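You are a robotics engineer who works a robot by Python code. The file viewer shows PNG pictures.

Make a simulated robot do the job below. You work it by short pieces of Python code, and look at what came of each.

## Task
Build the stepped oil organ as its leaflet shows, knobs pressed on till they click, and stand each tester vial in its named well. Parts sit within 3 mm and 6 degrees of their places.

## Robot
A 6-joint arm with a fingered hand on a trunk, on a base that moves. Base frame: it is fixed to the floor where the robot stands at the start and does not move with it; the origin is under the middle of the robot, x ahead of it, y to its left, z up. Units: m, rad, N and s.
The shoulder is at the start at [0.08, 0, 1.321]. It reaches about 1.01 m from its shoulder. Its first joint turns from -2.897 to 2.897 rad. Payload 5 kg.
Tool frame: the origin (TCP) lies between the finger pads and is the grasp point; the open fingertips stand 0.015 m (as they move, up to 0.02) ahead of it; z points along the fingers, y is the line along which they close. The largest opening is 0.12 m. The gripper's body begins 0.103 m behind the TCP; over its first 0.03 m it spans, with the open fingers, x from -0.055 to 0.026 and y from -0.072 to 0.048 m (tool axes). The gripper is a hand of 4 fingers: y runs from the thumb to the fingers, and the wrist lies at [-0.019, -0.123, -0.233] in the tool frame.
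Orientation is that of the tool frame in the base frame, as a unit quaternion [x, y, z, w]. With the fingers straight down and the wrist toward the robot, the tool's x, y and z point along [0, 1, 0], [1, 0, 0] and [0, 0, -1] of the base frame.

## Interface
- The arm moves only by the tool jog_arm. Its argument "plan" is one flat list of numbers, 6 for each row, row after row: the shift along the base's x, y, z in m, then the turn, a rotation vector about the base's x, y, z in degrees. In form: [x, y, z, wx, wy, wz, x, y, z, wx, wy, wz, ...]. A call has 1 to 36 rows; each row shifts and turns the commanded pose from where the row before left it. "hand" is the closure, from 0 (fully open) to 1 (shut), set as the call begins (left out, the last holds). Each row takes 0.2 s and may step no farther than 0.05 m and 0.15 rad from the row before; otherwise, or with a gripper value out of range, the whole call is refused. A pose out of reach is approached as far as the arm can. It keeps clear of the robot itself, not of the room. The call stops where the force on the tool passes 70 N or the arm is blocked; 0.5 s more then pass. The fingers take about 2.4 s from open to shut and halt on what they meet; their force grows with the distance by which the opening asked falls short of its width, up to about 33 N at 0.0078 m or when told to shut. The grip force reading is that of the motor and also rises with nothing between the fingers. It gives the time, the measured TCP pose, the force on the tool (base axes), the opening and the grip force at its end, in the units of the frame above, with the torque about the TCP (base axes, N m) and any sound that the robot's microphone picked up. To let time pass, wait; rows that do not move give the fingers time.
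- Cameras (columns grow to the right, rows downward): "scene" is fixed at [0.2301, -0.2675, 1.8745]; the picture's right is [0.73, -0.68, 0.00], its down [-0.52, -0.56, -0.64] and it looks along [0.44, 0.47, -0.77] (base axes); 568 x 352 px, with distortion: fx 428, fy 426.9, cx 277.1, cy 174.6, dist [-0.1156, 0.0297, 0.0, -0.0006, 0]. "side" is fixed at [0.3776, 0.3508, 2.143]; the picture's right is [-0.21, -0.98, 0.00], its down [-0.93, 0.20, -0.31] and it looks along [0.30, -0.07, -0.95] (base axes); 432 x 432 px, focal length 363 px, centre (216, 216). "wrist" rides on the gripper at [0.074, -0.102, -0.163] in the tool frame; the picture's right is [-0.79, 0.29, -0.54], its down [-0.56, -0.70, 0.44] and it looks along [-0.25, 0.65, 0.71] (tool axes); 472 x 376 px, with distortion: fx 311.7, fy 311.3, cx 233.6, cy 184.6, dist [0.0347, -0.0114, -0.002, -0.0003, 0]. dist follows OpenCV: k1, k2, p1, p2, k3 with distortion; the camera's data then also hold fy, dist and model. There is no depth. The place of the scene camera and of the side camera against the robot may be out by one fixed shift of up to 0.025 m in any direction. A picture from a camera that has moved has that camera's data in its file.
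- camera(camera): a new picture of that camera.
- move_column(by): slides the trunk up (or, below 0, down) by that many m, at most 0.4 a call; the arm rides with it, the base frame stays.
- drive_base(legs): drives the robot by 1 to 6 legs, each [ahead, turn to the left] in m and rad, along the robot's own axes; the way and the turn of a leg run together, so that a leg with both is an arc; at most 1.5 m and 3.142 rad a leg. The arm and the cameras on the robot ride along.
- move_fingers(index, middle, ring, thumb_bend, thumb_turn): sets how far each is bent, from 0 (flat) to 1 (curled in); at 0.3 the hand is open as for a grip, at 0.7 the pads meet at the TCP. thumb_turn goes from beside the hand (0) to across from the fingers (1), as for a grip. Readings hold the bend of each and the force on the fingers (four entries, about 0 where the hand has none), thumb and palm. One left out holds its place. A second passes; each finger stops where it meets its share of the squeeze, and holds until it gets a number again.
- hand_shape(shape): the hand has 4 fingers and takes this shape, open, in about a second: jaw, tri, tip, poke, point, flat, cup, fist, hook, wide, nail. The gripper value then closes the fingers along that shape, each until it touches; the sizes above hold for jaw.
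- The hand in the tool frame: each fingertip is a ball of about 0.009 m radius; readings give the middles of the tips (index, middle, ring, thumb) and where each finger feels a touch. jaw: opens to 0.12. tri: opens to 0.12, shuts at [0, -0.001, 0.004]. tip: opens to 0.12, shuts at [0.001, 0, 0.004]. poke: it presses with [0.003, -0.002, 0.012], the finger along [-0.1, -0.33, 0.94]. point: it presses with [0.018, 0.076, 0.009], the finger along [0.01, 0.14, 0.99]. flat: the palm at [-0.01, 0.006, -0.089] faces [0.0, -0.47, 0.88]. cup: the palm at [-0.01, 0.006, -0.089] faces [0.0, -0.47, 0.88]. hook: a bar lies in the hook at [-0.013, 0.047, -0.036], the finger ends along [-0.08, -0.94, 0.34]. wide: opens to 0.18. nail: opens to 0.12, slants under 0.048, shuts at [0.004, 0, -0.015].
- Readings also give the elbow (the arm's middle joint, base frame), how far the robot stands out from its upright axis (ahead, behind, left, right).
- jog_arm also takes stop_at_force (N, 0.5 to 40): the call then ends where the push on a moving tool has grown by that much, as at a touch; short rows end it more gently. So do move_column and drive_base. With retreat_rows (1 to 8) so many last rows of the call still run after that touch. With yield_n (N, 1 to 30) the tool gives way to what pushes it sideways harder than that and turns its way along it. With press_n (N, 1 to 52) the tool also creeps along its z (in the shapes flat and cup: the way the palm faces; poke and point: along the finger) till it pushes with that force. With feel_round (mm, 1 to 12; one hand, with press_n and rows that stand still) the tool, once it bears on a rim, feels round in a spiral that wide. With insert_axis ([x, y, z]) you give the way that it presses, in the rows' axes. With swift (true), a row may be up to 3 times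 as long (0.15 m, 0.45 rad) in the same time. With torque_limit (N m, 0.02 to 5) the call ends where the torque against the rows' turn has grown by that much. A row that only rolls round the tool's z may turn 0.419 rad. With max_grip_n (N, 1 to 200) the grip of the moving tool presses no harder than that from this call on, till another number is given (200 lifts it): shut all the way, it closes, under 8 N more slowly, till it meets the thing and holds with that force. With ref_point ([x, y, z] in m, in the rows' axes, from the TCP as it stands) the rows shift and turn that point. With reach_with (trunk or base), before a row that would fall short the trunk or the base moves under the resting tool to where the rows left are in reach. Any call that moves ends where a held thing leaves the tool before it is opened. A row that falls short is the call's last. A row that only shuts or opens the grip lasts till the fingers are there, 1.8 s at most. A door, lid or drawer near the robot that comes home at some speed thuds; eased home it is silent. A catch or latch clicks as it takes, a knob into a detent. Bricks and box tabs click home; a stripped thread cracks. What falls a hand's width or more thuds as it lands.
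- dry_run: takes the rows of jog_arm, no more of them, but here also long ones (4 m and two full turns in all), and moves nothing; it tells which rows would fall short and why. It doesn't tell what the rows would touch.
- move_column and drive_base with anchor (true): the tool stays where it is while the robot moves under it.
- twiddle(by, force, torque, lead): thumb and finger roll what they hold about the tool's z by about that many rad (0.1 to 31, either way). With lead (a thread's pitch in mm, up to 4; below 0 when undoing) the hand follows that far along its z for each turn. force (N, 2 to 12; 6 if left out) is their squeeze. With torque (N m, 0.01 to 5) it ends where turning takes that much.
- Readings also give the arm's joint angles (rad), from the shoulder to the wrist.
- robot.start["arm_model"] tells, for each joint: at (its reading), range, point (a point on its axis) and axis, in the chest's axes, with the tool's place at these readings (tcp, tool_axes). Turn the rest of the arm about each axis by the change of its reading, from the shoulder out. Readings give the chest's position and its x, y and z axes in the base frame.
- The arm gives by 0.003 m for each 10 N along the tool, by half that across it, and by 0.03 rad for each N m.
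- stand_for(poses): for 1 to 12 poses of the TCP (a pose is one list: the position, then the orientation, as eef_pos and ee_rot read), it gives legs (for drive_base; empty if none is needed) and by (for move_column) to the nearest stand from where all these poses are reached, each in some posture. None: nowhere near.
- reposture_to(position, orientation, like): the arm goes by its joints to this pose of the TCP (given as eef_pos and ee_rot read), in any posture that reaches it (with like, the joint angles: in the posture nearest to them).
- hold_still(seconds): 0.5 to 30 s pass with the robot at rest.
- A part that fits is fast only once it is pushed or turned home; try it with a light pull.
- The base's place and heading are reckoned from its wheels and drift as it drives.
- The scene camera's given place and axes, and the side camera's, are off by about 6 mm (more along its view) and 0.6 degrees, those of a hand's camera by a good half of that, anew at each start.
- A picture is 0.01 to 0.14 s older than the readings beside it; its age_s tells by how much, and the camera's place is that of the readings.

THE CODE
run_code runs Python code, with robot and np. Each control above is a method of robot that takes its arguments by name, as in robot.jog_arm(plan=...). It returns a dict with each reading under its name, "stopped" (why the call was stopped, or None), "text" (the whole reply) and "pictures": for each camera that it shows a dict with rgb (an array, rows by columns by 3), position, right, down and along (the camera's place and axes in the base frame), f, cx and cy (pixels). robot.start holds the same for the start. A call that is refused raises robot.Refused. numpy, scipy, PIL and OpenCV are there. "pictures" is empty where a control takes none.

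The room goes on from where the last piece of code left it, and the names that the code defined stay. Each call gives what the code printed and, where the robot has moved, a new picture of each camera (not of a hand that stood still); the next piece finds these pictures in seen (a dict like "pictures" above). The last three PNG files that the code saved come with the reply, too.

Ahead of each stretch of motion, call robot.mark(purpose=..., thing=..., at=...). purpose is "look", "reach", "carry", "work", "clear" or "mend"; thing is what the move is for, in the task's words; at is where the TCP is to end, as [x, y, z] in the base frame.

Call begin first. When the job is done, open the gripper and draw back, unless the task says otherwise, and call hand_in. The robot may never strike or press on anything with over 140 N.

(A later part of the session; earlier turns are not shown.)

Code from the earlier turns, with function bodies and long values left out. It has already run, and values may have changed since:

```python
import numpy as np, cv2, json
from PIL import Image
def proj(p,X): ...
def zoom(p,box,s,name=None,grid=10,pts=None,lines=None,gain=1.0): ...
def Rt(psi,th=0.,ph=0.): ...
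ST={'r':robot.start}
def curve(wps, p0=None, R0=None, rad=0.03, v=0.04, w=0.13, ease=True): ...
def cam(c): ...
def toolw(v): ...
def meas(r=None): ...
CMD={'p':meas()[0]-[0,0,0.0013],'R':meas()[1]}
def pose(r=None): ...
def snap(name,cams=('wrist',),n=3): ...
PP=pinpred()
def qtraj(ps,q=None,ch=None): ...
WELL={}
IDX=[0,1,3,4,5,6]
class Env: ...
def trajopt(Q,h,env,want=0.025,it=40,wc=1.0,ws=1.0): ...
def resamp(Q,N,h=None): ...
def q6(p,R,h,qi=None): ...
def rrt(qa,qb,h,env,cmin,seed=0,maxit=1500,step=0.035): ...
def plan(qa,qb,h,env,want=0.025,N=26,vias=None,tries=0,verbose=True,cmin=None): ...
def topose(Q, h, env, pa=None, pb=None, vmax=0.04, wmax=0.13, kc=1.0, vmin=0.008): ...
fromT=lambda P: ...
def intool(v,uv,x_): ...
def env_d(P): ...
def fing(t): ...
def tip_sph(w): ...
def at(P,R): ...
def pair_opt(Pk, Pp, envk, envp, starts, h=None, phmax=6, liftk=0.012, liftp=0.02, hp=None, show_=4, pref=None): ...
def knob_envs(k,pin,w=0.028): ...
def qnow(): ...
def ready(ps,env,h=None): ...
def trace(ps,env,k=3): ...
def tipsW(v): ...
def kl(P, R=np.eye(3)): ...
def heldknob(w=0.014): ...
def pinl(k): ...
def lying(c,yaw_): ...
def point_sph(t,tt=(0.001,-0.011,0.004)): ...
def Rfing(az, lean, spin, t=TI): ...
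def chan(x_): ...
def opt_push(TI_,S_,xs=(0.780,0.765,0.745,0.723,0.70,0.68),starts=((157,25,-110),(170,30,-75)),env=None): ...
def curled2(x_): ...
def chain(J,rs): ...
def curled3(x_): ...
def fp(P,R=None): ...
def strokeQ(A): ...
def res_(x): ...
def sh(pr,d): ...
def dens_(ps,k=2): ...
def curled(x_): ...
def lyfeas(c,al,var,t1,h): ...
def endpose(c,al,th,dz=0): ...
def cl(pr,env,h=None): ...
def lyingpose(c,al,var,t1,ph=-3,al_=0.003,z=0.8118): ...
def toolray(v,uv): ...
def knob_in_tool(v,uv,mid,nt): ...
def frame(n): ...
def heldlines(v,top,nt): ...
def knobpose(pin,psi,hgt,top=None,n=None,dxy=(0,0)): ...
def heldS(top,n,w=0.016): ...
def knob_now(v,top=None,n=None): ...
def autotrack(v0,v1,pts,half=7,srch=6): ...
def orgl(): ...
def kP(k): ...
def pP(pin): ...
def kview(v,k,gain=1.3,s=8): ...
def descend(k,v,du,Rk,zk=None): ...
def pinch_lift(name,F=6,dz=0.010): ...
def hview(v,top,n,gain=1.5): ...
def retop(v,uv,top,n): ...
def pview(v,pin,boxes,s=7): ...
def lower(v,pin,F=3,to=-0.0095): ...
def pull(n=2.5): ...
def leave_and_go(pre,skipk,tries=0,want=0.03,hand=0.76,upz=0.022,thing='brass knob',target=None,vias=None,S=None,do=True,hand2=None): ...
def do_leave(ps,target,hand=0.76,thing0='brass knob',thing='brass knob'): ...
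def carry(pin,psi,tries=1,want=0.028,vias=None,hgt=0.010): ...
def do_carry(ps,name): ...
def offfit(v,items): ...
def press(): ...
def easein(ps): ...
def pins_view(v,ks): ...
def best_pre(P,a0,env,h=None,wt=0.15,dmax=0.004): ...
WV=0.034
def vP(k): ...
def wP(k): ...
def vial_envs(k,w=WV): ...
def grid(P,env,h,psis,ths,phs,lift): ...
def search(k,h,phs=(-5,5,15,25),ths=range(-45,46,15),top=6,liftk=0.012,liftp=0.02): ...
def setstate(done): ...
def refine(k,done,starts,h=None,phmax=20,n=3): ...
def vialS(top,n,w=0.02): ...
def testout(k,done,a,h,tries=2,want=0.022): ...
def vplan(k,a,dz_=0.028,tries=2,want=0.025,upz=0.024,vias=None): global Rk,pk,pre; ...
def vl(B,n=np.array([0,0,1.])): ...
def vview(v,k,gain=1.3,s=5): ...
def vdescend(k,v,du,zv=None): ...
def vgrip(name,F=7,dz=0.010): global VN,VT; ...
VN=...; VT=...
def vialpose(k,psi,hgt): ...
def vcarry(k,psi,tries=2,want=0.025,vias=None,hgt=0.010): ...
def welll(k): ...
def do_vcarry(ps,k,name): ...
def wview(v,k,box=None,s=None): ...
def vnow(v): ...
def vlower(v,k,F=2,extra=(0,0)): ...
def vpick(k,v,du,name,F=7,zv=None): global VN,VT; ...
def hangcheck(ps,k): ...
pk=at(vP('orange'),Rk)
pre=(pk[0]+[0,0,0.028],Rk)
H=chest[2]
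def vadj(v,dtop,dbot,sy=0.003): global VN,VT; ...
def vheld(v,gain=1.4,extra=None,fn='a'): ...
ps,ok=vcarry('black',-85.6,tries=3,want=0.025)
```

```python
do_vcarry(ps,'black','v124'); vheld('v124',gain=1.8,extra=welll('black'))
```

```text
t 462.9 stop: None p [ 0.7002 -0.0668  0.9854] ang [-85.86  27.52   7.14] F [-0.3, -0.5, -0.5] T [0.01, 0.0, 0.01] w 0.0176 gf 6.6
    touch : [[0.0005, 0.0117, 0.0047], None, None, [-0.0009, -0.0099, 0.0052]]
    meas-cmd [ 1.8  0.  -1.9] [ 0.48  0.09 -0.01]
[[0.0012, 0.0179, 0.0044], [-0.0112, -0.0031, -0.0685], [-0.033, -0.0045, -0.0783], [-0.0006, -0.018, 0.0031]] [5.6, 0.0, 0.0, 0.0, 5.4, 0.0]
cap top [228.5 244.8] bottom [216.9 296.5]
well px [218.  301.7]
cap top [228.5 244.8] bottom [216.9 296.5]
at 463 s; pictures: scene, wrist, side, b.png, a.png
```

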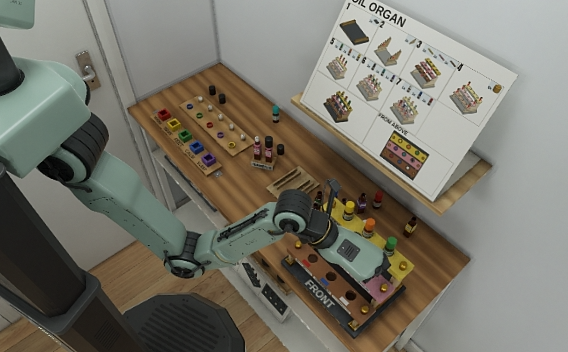

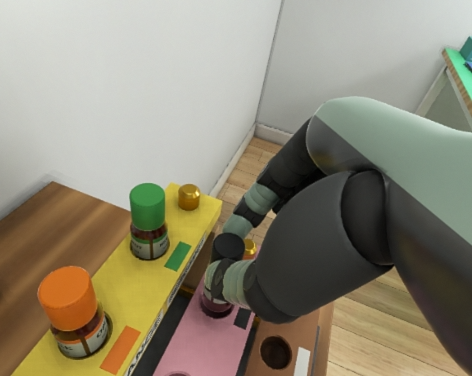

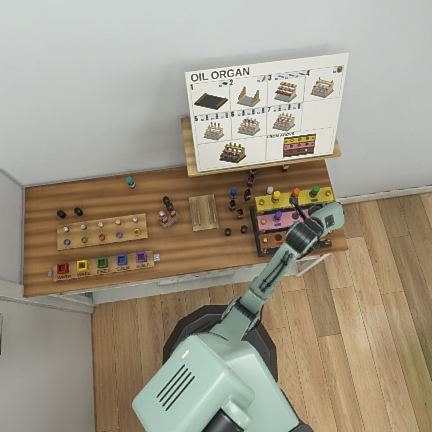

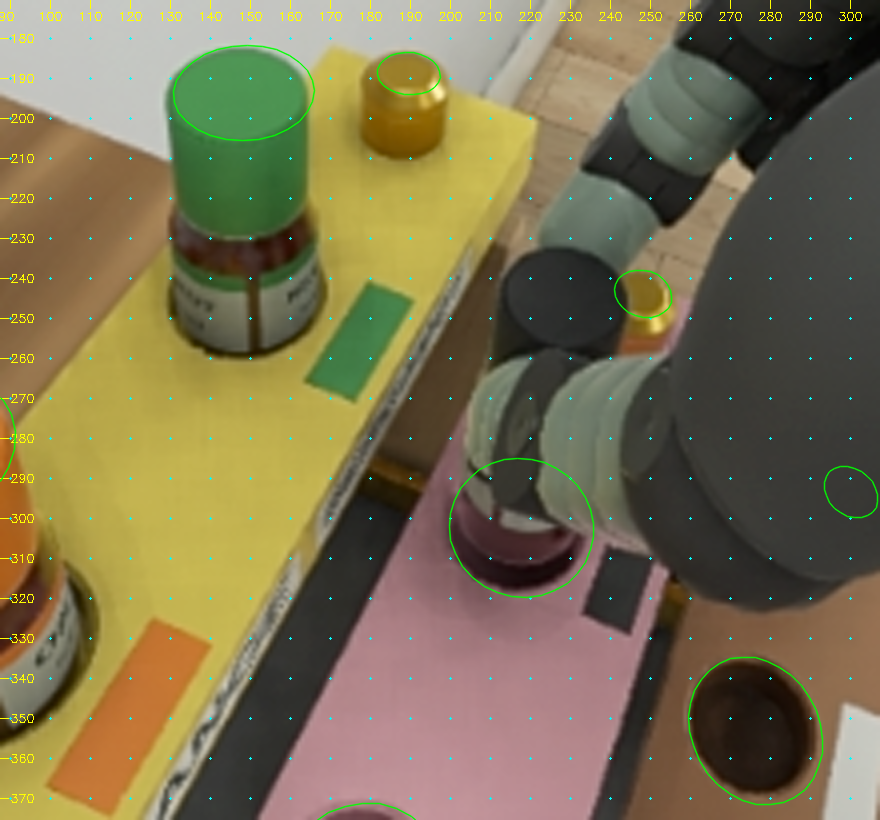

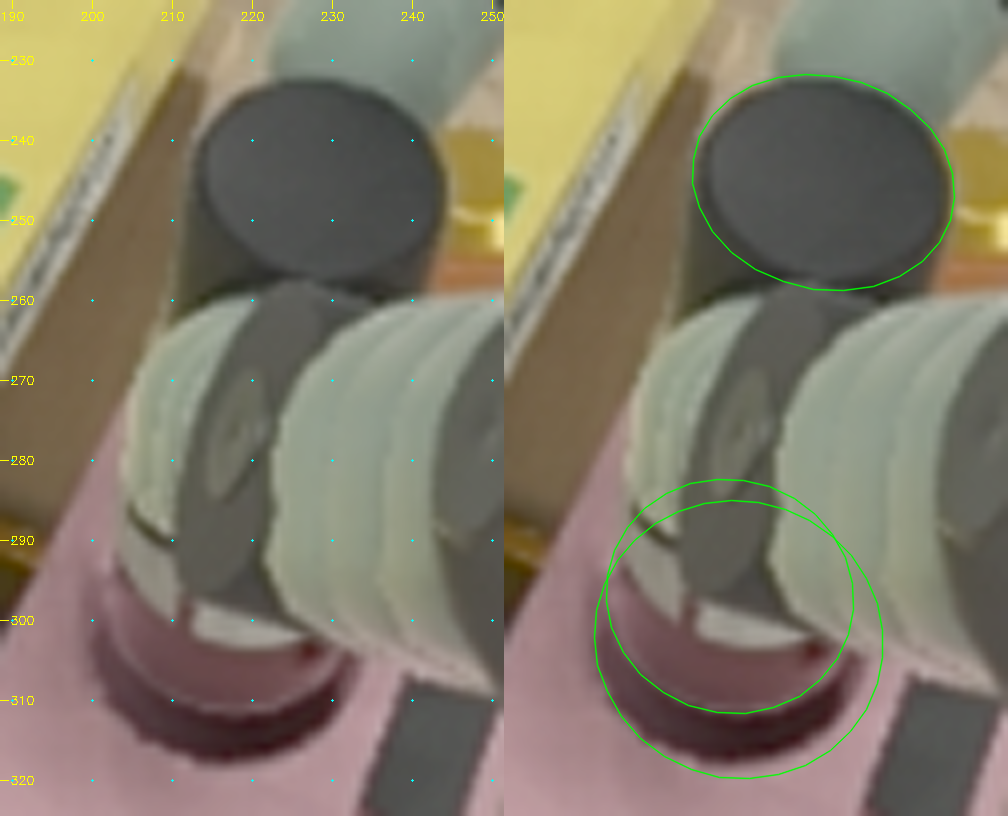

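```python
offfit('v124',[(WELL['black'],[-1.1,-0.4])]*2+[(PP['R2']+[0,0,0.0075],[-0.3,0.3]),(WELL['white'],[-0.5,-0.5]),(PP['R3']+[0,0,0.0075],[-0.9,0.2])])
vadj('v124',[0.2,0.1],[0.5,-0.3],sy=0.0015)
r,hg=vlower('v124','black')
o=snap('v125',('wrist',),4); vheld('v125',gain=1.8,extra=welll('black'))
```

```text
v124 off [-0.6  0.1  0.4  0.1 -0.  -0.3] res [ 0.3  0.2  0.3  0.2 -0.5 -0.4 -0.3  0.2  0.1 -0.2]
moved [-0.   0.1  0.4  0.3 -0. ] res [-0. -0. -0.  0.] VT [ 0.0051  0.0003 -0.0024] VN [ 0.465  0.113 -0.878]
offset [0.8 0.3 8.4] tilt [ 0.2 -0.2]
t 465.2 stop: stopped in row 9: the force on the tool changed by as much as was asked; the commanded pose now lies on the row's line, as far along as the tool got p [ 0.6983 -0.0662  0.9671] ang [-85.93  27.61   7.3 ] F [0.8, 0.2, 1.4] T [0.0, 0.0, -0.01] w 0.0176 gf 7.2
    touch : [[0.0007, 0.011, 0.0039], None, None, [0.0001, -0.0096, 0.0047]]
    meas-cmd [0. 0. 0.] [0. 0. 0.]
[[0.0012, 0.0179, 0.0044], [-0.0112, -0.0031, -0.0685], [-0.033, -0.0045, -0.0783], [-0.0006, -0.018, 0.0031]] [5.6, 0.0, 0.0, 0.1, 5.8, 0.0] hgt -9.9
cap top [228.7 244.9] bottom [217.4 296.2]
at 465 s; pictures: scene, wrist, side, a.png
```

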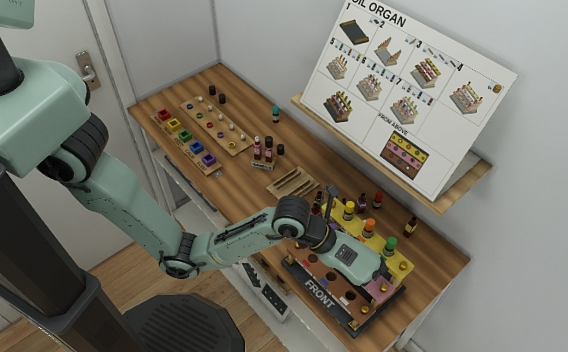

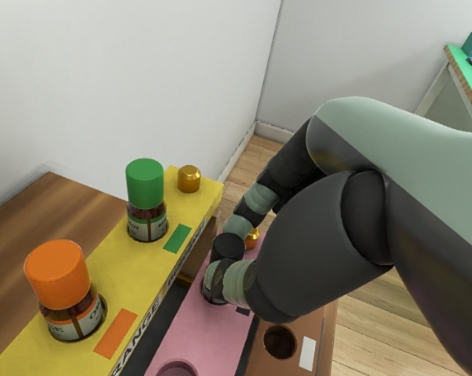

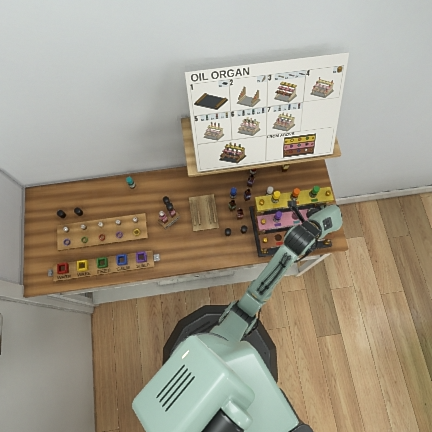

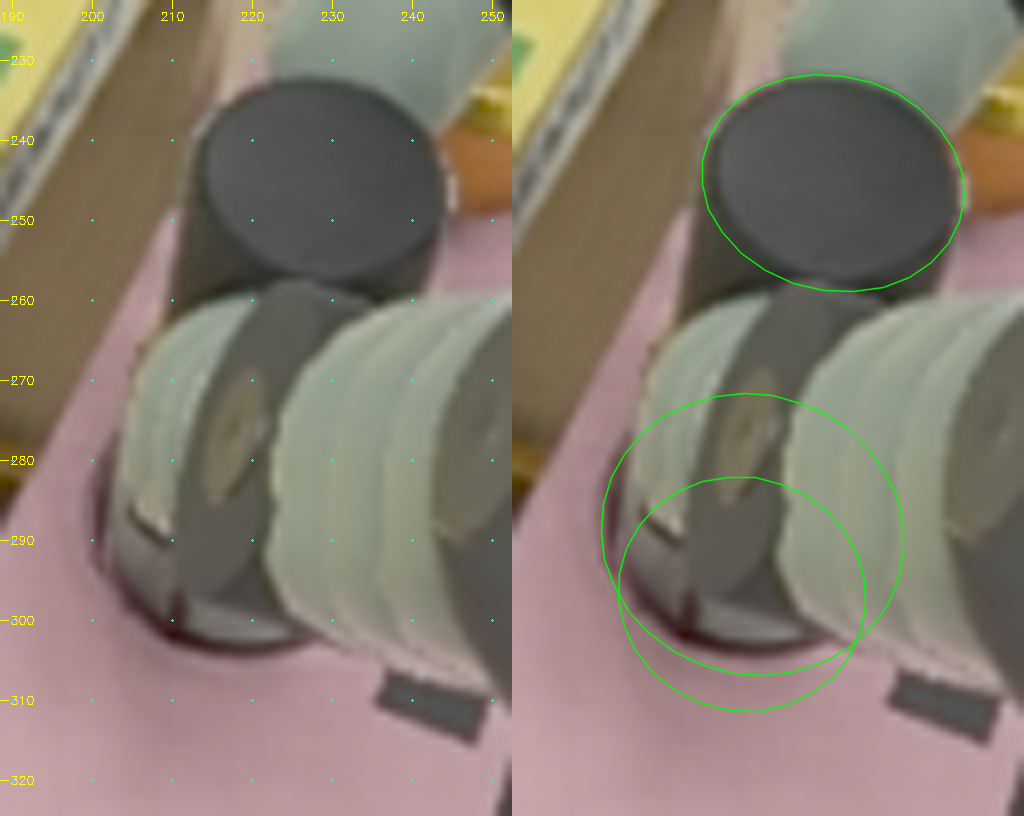

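```python
DONE=['green','yellow','orange','purple','black']; setstate(DONE)
ps,ok=vplan('teal',(-82,25,4),tries=2,upz=0.026,want=0.03); print(ok, np.round(q6(*pk,H),2))
```

```text
[np.float64(40.2), np.float64(40.2), np.float64(40.2), np.float64(40.2)] to vial 11.8
   init 2 cost 0.5331 min 11.4
   init 85 cost 0.4433 min 11.4
   init 121 cost 0.4393 min 11.4
   [(11.4, 'black', 0, 6), (11.8, 'teal', 99, 6), (25.1, 'leaflet', 58, 0), (26.8, 'orange', 8, 6), (27.6, 'green', 5, 0)]
rows 35 ik 0.0000 dry True [(3.8, 'black', 1, 6), (10.7, 'blackb', 0, 6), (11.8, 'teal', 139, 6), (18.4, 'yelsh', 0, 0)]
   0 [ 0.698 -0.066  0.967] [-85.93  27.61   7.3 ] 4
   3 [ 0.698 -0.066  0.988] [-85.93  27.61   7.3 ] 8
   6 [ 0.707 -0.041  1.012] [-85.7   26.16   9.3 ] 28
   9 [0.728 0.021 1.051] [-85.08  24.93  13.3 ] 34
   12 [0.755 0.116 1.099] [-83.09  26.85  17.85] 56
   15 [0.778 0.22  1.143] [-79.52  31.06  20.97] 37
   18 [0.798 0.309 1.168] [-76.21  34.27  22.02] 30
   21 [0.826 0.381 1.167] [-74.4   34.95  21.44] 27
   24 [0.87  0.445 1.122] [-75.4   32.65  18.64] 52
   27 [0.924 0.502 1.036] [-78.58  28.64  13.79] 104
   30 [0.97  0.547 0.941] [-80.91  25.76   8.08] 58
   33 [0.989 0.567 0.895] [-81.87  25.06   4.48] 15
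   34 [0.991 0.57  0.889] [-82.  25.   4.] 12
True [-0.16  0.68  1.09 -0.81 -1.64  1.97]
at 465 s; pictures: scene, wrist, side
```

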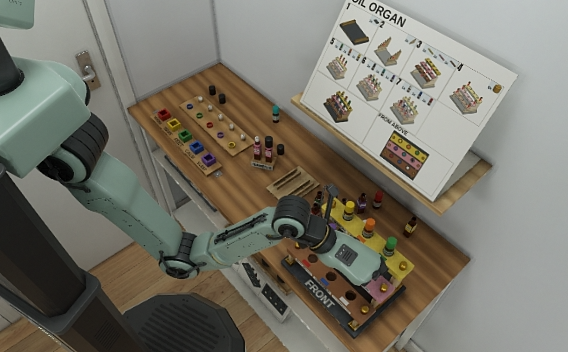

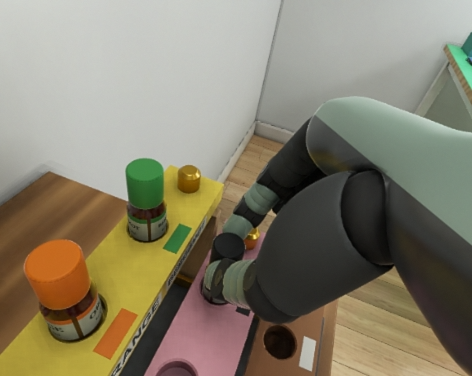

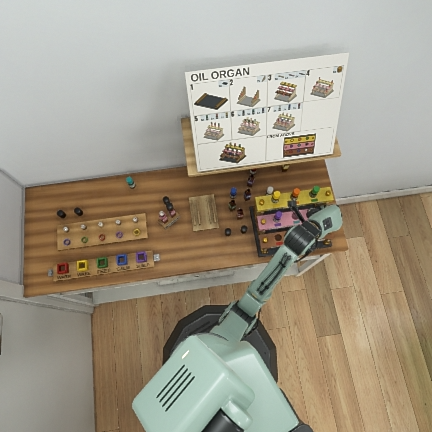

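```python
eA=Env(tip_sph(WV)); p,R=pose()
up=(p+[0,0,0.026],R)
wps=[(np.array([0.705,-0.03,1.025]),Rt(-85,24,9),0.03),(np.array([0.745,0.14,1.04]),Rt(-80,18,10),0.08),(np.array([0.785,0.36,1.02]),Rt(-78,14,8),0.1),(np.array([0.95,0.545,0.95]),Rt(-81,23,5),0.06),pre]
ps2=curve(wps,p0=up[0],R0=up[1],v=0.038)
ps=[(p,R),(p+[0,0,0.002],R),(p+[0,0,0.0104],R),(p+[0,0,0.021],R)]+ps2
ok=ready(ps,eA); trace(ps,eA,2); Qx,_=qtraj(ps); print(np.round(Qx[:,1].min(),2))
```

```text
rows 27 ik 0.0319 dry False [(3.8, 'black', 1, 6), (10.0, 'leaflet', 65, 30), (10.7, 'blackb', 0, 6), (11.8, 'teal', 107, 6)]
would fall short: row 14, 15, 16 (row 14: joint 5 at its end (1 is at the shoulder); short by 0.013 m and 0.017 rad; another posture of the arm reaches the last pose; with reach_with the robot looks for a place from which the rows are in reach)
fingertips at the last pose, as now bent (base frame): [[0.997, 0.552, 0.886], [0.952, 0.572, 0.947], [0.928, 0.571, 0.946], [0.991, 0.587, 0.885]]
   0 [ 0.698 -0.066  0.967] [-85.93  27.61   7.3 ] 4
   2 [ 0.698 -0.066  0.977] [-85.93  27.61   7.3 ] 4
   4 [ 0.7   -0.057  1.002] [-85.66  26.65   7.76] 21
   6 [ 0.711 -0.003  1.027] [-84.2   23.07   9.2 ] 36
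   8 [0.728 0.069 1.034] [-82.07  20.53   9.65] 30
   10 [0.744 0.141 1.037] [-80.37  18.31   9.74] 39
   12 [0.758 0.213 1.033] [-79.35  16.66   9.34] 62
   14 [0.772 0.286 1.026] [-78.71  15.42   8.68] 44
   16 [0.796 0.353 1.016] [-78.49  15.31   7.97] 22
   18 [0.833 0.412 1.   ] [-78.82  16.67   7.21] 25
   20 [0.879 0.466 0.98 ] [-79.64  19.17   6.36] 51
   22 [0.927 0.519 0.96 ] [-80.54  21.75   5.46] 67
   24 [0.97  0.557 0.92 ] [-81.49  23.99   4.51] 40
   26 [0.991 0.57  0.889] [-82.  25.   4.] 12
0.27
at 465 s; pictures: scene, wrist, side
```

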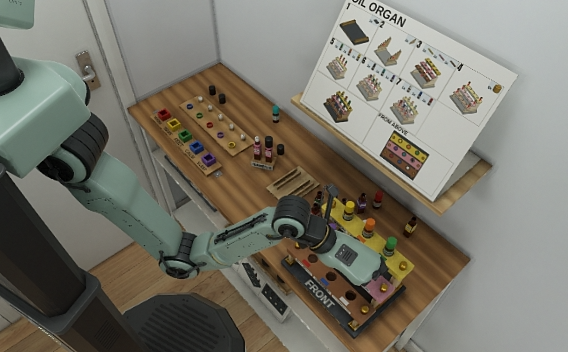

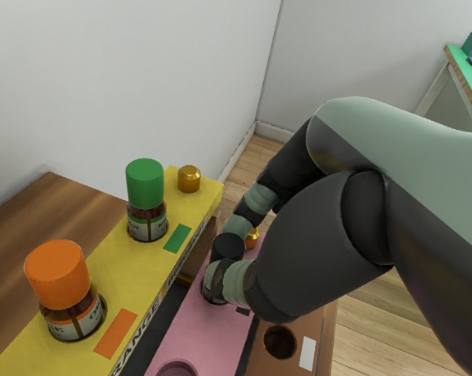

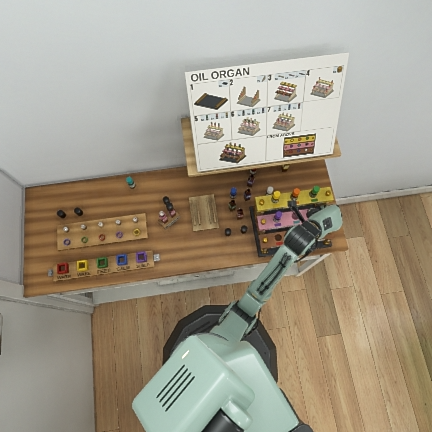

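```python
wps=[(np.array([0.705,-0.03,1.025]),Rt(-85,27,9),0.03),(np.array([0.745,0.14,1.04]),Rt(-80,31,10),0.08),(np.array([0.785,0.38,1.02]),Rt(-76,34,8),0.1),(np.array([0.95,0.545,0.95]),Rt(-81,27,5),0.06),pre]
ps2=curve(wps,p0=up[0],R0=up[1],v=0.038)
ps2=ps2[:-1]+[((ps2[-2][0]+2*pre[0])/3,pre[1]),pre]
ps=[(p,R),(p+[0,0,0.002],R),(p+[0,0,0.0104],R),(p+[0,0,0.021],R)]+ps2
ok=ready(ps,eA); trace(ps,eA,2); Qx,_=qtraj(ps); print(np.round(Qx[:,1].min(),2))
d=eA.D(resamp(Qx[5:-3][:,IDX],80),H)[0].min(); print(d)
if ok and d>0.02:
    r=do_leave(ps,pk[0],hand=0.715,thing0='black tester vial',thing='teal tester vial'); o=snap('v126',('wrist',),4); u=vview('v126','teal')
```

```text
rows 28 ik 0.0000 dry True [(3.8, 'black', 1, 6), (10.7, 'blackb', 0, 6), (11.8, 'teal', 111, 6), (18.4, 'yelsh', 0, 0)]
   0 [ 0.698 -0.066  0.967] [-85.93  27.61   7.3 ] 4
   2 [ 0.698 -0.066  0.977] [-85.93  27.61   7.3 ] 4
   4 [ 0.7   -0.056  1.002] [-85.67  27.45   7.76] 21
   6 [ 0.711 -0.003  1.027] [-84.22  27.64   9.13] 36
   8 [0.728 0.07  1.034] [-82.1   29.35   9.53] 29
   10 [0.744 0.142 1.037] [-80.21  30.83   9.69] 40
   12 [0.758 0.216 1.034] [-78.74  31.93   9.35] 78
   14 [0.77  0.289 1.028] [-77.52  32.85   8.73] 75
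   16 [0.791 0.358 1.018] [-76.94  33.09   8.04] 64
   18 [0.826 0.417 1.003] [-77.42  32.19   7.19] 50
   20 [0.874 0.469 0.982] [-78.81  30.23   6.26] 51
   22 [0.925 0.52  0.961] [-80.29  28.07   5.39] 61
   24 [0.97  0.557 0.92 ] [-81.5   26.02   4.5 ] 40
   26 [0.989 0.568 0.893] [-82.  25.   4.] 14
   27 [0.991 0.57  0.889] [-82.  25.   4.] 12
0.15
0.02157674729044913
t 467.4 stop: None p [ 0.6991 -0.0669  0.9875] ang [-85.92  27.59   7.24] F [-0.8, 0.0, 0.8] T [0.0, 0.02, 0.01] w 0.0349 gf 0.1
    meas-cmd [ 0.8 -0.7 -0.6] [0.05 0.02 0.03]
t 472.5 stop: None p [0.9922 0.5706 0.8897] ang [-81.95  25.14   4.1 ] F [-0.6, 0.2, 0.5] T [-0.03, 0.02, 0.01] w 0.0349 gf 0.0
    meas-cmd [1.  1.1 0.4] [-0.07 -0.15  0.01]
cap top [224.7 269. ] bottom [212.6 307.8]
at 473 s; pictures: scene, wrist, side, a.png
```

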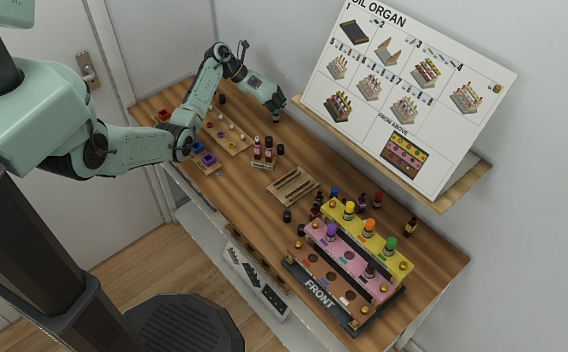

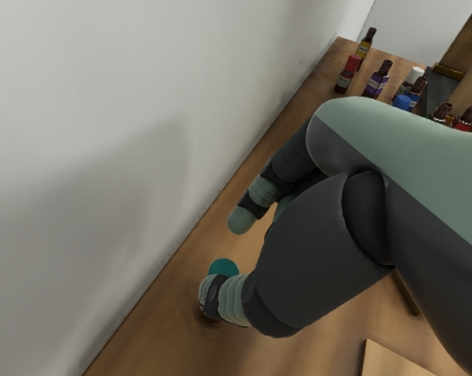

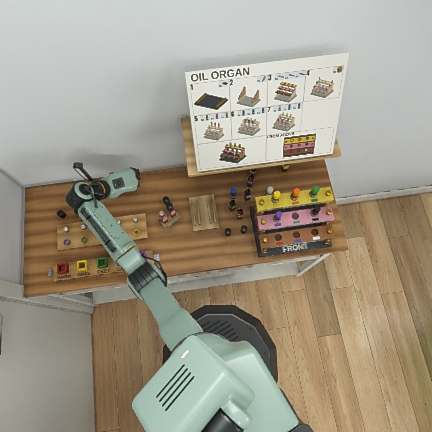

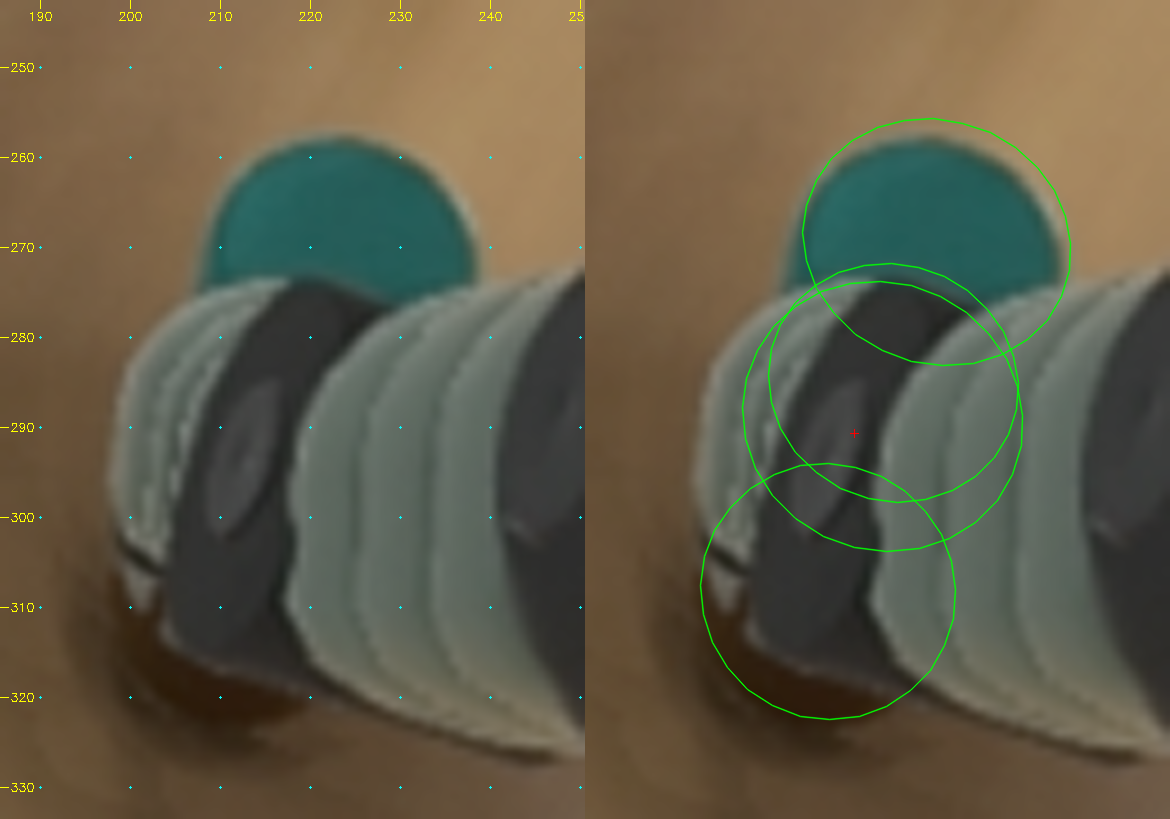

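```python
r=vpick('teal','v126',[-0.7,1.3],'v127')
```

```text
shift [ 0.1  0.8 -0.3]
t 474.0 stop: None p [0.9902 0.5696 0.8612] ang [-82.03  25.07   4.01] F [-0.1, -0.1, 0.0] T [-0.01, -0.02, 0.01] w 0.0349 gf 0.1
    meas-cmd [0.  0.3 0.3] [-0.   -0.07 -0.03]
[[0.0007, 0.0262, 0.0051], [-0.0126, -0.0034, -0.0566], [-0.0333, -0.0074, -0.065], [0.0004, -0.0273, 0.004]] [0.1, 0.0, 0.0, 0.0, 0.0, 0.0]
t 475.7 stop: None p [0.9902 0.5696 0.8608] ang [-82.02  25.05   4.02] F [-0.5, -0.2, 0.4] T [0.0, -0.05, -0.02] w 0.0204 gf 7.1
    mean force : [0.02, -0.09, 0.12]
    touch : [[0.0022, 0.0113, 0.0039], None, None, [0.0015, -0.0106, 0.0043]]
    meas-cmd [-0.   0.3 -0.1] [-0.01 -0.05 -0.03]
[[0.0024, 0.017, 0.004], [-0.0115, -0.0041, -0.0631], [-0.0326, -0.0083, -0.0718], [-0.0001, -0.0197, 0.003]] [5.3, 0.0, 0.0, 0.0, 5.4, 0.1]
t 476.7 stop: None p [0.9907 0.5694 0.8704] ang [-82.    25.19   3.99] F [0.0, -0.1, -0.6] T [0.02, 0.0, 0.0] w 0.0204 gf 7.1
    touch : [[0.0023, 0.0117, 0.004], None, None, [0.0013, -0.0108, 0.0041]]
    meas-cmd [ 0.6  0.1 -0.5] [ 0.04 -0.18  0.01]
[[0.0024, 0.017, 0.004], [-0.0107, -0.0027, -0.0691], [-0.0337, -0.0053, -0.0781], [-0.0001, -0.0197, 0.003]] [5.2, 0.0, 0.0, 0.1, 5.2, 0.0]
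[ 0.0054 -0.0017 -0.0027] [ 0.4234  0.0635 -0.9037]
cap top [227.7 247.1] bottom [213.9 293.2]
at 477 s; pictures: scene, wrist, side, a.png
```

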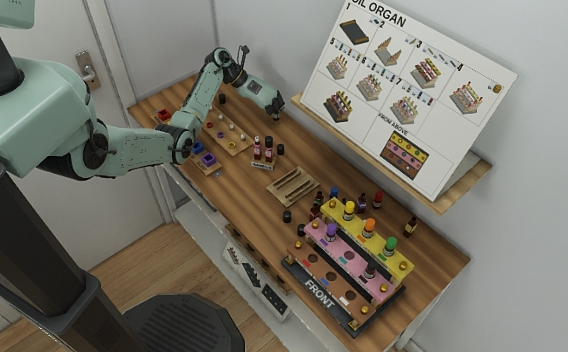

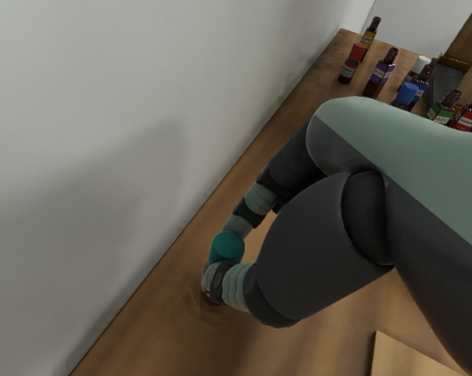

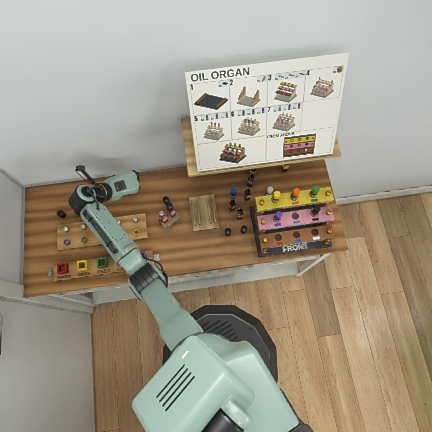

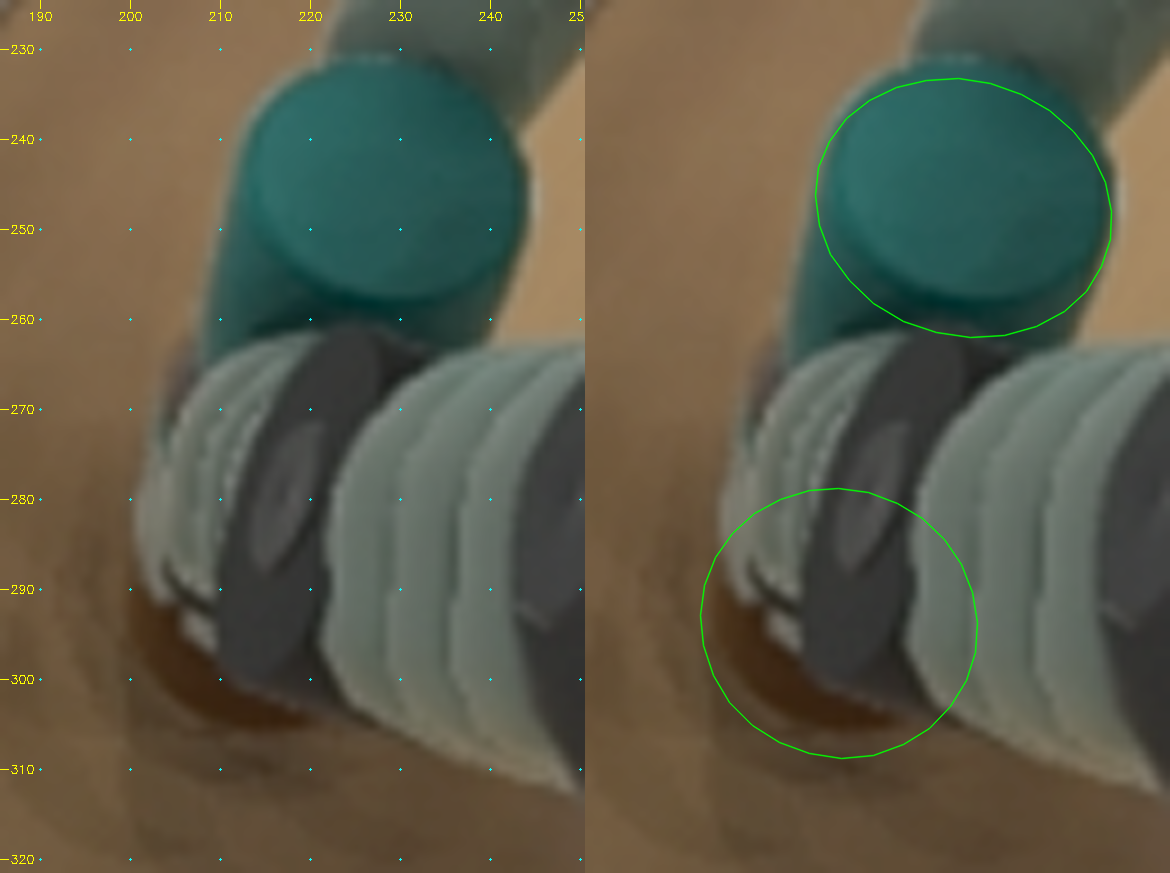

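```python
vadj('v127',[0.6,-2.6],[1.4,-2.8])
k='teal'; e_=Env(vialS(VT,VN),skip=(k,k+'b')); eo=Env(tip_sph(0.031),skip=(k,k+'b'))
print([(ps_,round(cl(vialpose(k,ps_,-0.012),eo),1)) for ps_ in (-90,-85,-80,-75,-70)])
pre=vialpose(k,-80,0.010); p,R=pose()
wps=[(p+[-0.004,-0.002,0.035],R,0.02),(np.array([0.93,0.54,0.99]),Rt(-81,27,5),0.06),(np.array([0.78,0.39,1.04]),Rt(-76,33,7),0.1),(np.array([0.715,0.14,1.065]),Rt(-79,30,7),0.08),(pre[0]+[-0.004,0.004,0.072],pre[1],0.035),(pre[0]+[0,0,0.008],pre[1])]
ps=curve(wps,v=0.036,w=0.13); ps=ps[:-1]+[((ps[-2][0]+ps[-1][0]*2)/3,pre[1]),(pre[0]+[0,0,0.003],pre[1]),pre]
ok=ready(ps,e_); trace(ps,e_,2); ST['tg']=vialpose(k,-80,-0.012)[0]
```

```text
moved [ 1.9 -0.2  2.4  0.3  0.1] res [ 0.  0. -0.  0.] VT [ 0.0056  0.0002 -0.0027] VN [ 0.43   0.055 -0.901]
[(-90, np.float64(10.2)), (-85, np.float64(12.2)), (-80, np.float64(14.4)), (-75, np.float64(12.4)), (-70, np.float64(10.5))]
rows 27 ik 0.0060 dry False [(4.0, 'pink', 107, 40), (4.2, 'table', 0, 40), (14.2, 'yelsh', 106, 40), (24.4, 'purple', 94, 40)]
would fall short: row 16, 17 (row 16: joint 3 at its end (1 is at the shoulder); short by 0.037 m and 0.0 rad; another posture of the arm reaches the last pose; with reach_with the robot looks for a place from which the rows are in reach)
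fingertips at the last pose, as now bent (base frame): [[0.708, -0.015, 0.985], [0.662, 0.001, 1.044], [0.637, -0.001, 1.043], [0.701, 0.02, 0.983]]
   0 [0.989 0.569 0.883] [-82.  25.   4.] 16
   2 [0.966 0.558 0.936] [-81.65  25.71   4.35] 64
   4 [0.926 0.533 0.984] [-80.79  27.2    5.  ] 87
   6 [0.879 0.489 1.007] [-79.36  29.06   5.6 ] 49
   8 [0.831 0.44  1.023] [-77.8   30.94   6.23] 30
   10 [0.792 0.385 1.036] [-76.91  32.01   6.72] 55
   12 [0.764 0.323 1.046] [-76.89  32.11   6.96] 72
   14 [0.745 0.255 1.053] [-77.63  31.39   6.98] 83
   16 [0.727 0.187 1.06 ] [-78.44  30.54   6.95] 56
   18 [0.713 0.118 1.063] [-79.16  29.11   6.21] 36
   20 [0.703 0.048 1.061] [-79.72  26.92   4.6 ] 25
   22 [0.699 0.003 1.032] [-80.    25.46   3.51] 24
   24 [0.702 0.001 0.999] [-80.    25.46   3.51] 14
   26 [0.702 0.001 0.987] [-80.    25.46   3.51] 4
at 477 s; pictures: scene, wrist, side
```

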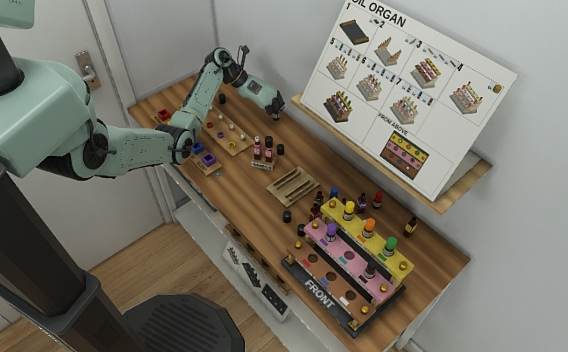

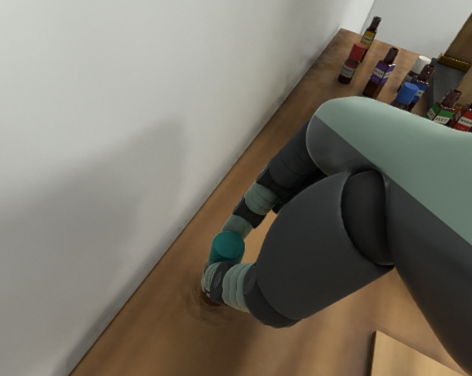

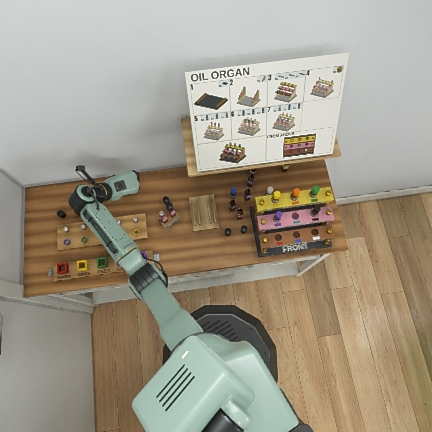

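```python
wps=[(p+[-0.004,-0.002,0.035],R,0.02),(np.array([0.93,0.54,0.99]),Rt(-81,27,5),0.06),(np.array([0.795,0.39,1.04]),Rt(-76,32,7),0.08),(np.array([0.765,0.22,1.06]),Rt(-76,29,7),0.06),(np.array([0.717,0.1,1.068]),Rt(-79,26,6),0.05),(pre[0]+[-0.003,0.004,0.072],pre[1],0.035),(pre[0]+[0,0,0.008],pre[1])]
ps=curve(wps,v=0.035,w=0.13); ps=ps[:-1]+[((ps[-2][0]+ps[-1][0]*2)/3,pre[1]),(pre[0]+[0,0,0.003],pre[1]),pre]
ok=ready(ps,e_); trace(ps,e_,2); Qx,_=qtraj(ps); d=e_.D(resamp(Qx[2:-5][:,IDX],80),H)[0].min(); print(d,Qx[:,3].max())
if ok and d>0.018: do_vcarry(ps,'teal','v128')
```

```text
rows 28 ik 0.0000 dry True [(4.0, 'pink', 111, 40), (4.2, 'table', 0, 40), (14.1, 'yelsh', 110, 40), (26.5, 'yellow', 93, 40)]
   0 [0.989 0.569 0.883] [-82.  25.   4.] 16
   2 [0.968 0.558 0.933] [-81.68  25.65   4.32] 62
   4 [0.931 0.536 0.981] [-80.88  27.     4.95] 87
   6 [0.888 0.494 1.005] [-79.51  28.56   5.55] 57
   8 [0.845 0.445 1.022] [-77.89  30.18   6.19] 29
   10 [0.808 0.392 1.036] [-76.62  31.14   6.73] 40
   12 [0.786 0.332 1.047] [-76.04  30.93   6.98] 51
   14 [0.773 0.267 1.054] [-76.01  29.82   6.99] 55
   16 [0.756 0.202 1.061] [-76.62  28.51   6.78] 66
   18 [0.733 0.139 1.065] [-78.03  26.99   6.3 ] 31
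   20 [0.713 0.075 1.065] [-79.22  25.92   5.3 ] 27
   22 [0.701 0.015 1.054] [-79.89  25.52   3.78] 38
   24 [0.701 0.001 1.007] [-80.    25.46   3.51] 15
   26 [0.702 0.001 0.99 ] [-80.    25.46   3.51] 7
   27 [0.702 0.001 0.987] [-80.    25.46   3.51] 4
0.026502344752667766 2.5029545353815292
t 482.6 stop: None p [0.701  0.0006 0.9864] ang [-79.69  25.3    3.75] F [-0.5, -1.1, -0.7] T [-0.04, 0.03, -0.01] w 0.0204 gf 7.1
    touch : [[0.0032, 0.011, 0.004], None, None, [0.0029, -0.011, 0.005]]
    meas-cmd [-0.8 -0.1 -0.7] [-0.24  0.11  0.2 ]
[[0.0024, 0.017, 0.004], [-0.0107, -0.0027, -0.0691], [-0.0337, -0.0053, -0.0781], [0.0015, -0.0191, 0.0033]] [5.0, 0.1, 0.0, 0.0, 4.9, 0.1]
cap top [228.3 244.5] bottom [215.2 290.5]
well px [212.6 295.5]
at 483 s; pictures: scene, wrist, side, a.png, b.png
```

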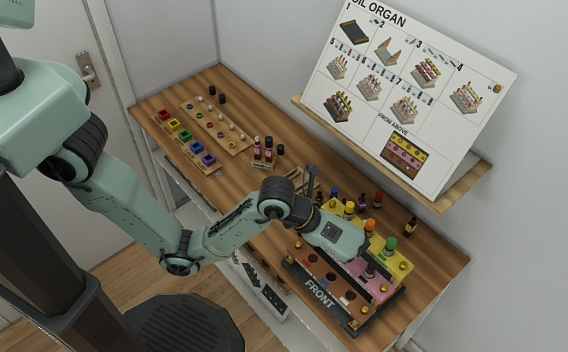

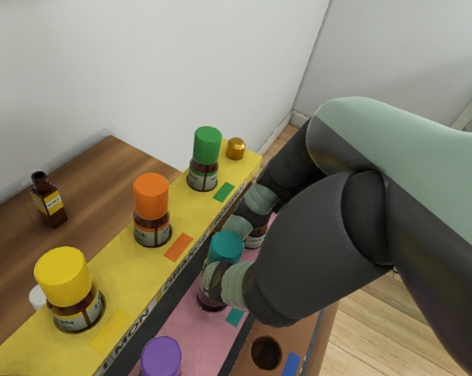

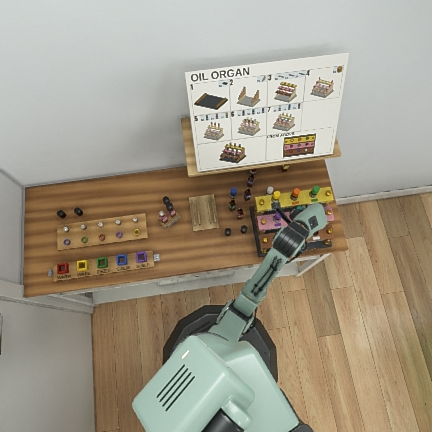

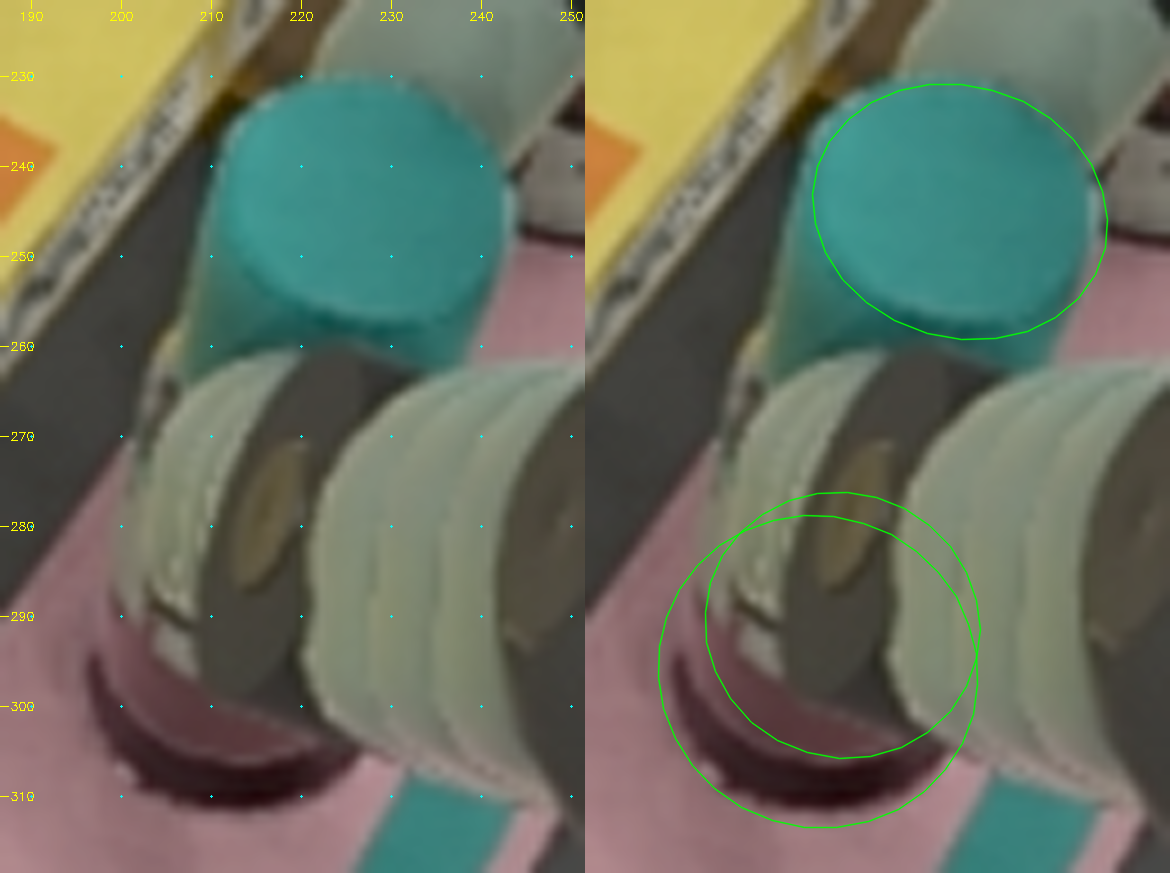

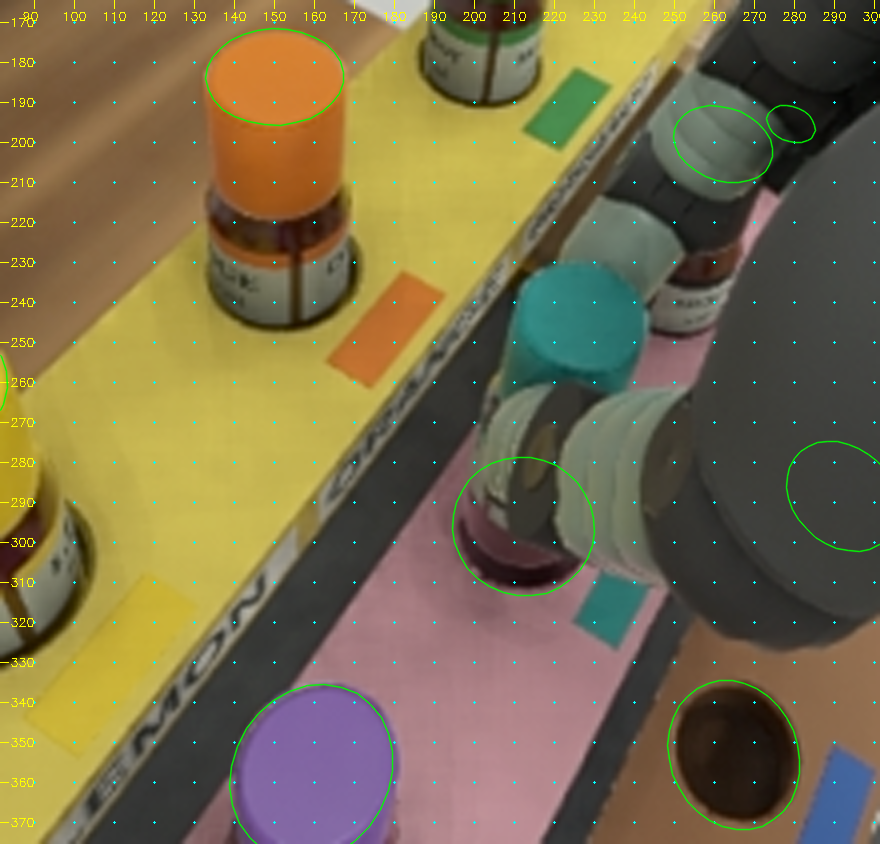

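```python
offfit('v128',[(WELL['teal'],[0.1,-0.4])]*2+[(WELL['blue'],[0.2,-0.4]),(WELL['orange']+[0,0,0.0535],[0.2,0.2])])
vadj('v128',[-1.4,-0.9],[-1.2,0.0],sy=0.0015)
r,hg=vlower('v128','teal')
o=snap('v129',('wrist',),4); vheld('v129',extra=welll('teal'))
```

```text
v128 off [-0.1  0.3  0.4  0.6 -0.3 -0.4] res [ 0.   0.1  0.   0.1 -0.1 -0.   0.  -0.2]
moved [ 0.2 -0.9 -0.4 -0.9  0.1] res [ 0.1  0.1  0.  -0. ] VT [ 0.0064  0.0004 -0.0023] VN [ 0.43   0.064 -0.9  ]
offset [-0.1  0.6  9.6] tilt [ 0.2 -0.3]
t 485.2 stop: stopped in row 9: the force on the tool changed by as much as was asked; the commanded pose now lies on the row's line, as far along as the tool got p [0.7016 0.0006 0.9643] ang [-79.67  25.27   3.77] F [0.5, -0.8, 0.8] T [-0.02, -0.01, 0.02] w 0.0205 gf 6.9
    touch : [[0.0024, 0.0111, 0.0031], None, None, [0.0026, -0.0108, 0.0039]]
    meas-cmd [0. 0. 0.] [0. 0. 0.]
[[0.0024, 0.017, 0.004], [-0.0107, -0.0027, -0.0691], [-0.0337, -0.0053, -0.0781], [0.0015, -0.0191, 0.0033]] [5.2, 0.0, 0.0, 0.0, 5.3, 0.1] hgt -12.5
cap top [227.1 243.7] bottom [214.  290.5]
at 485 s; pictures: scene, wrist, side, a.png
```

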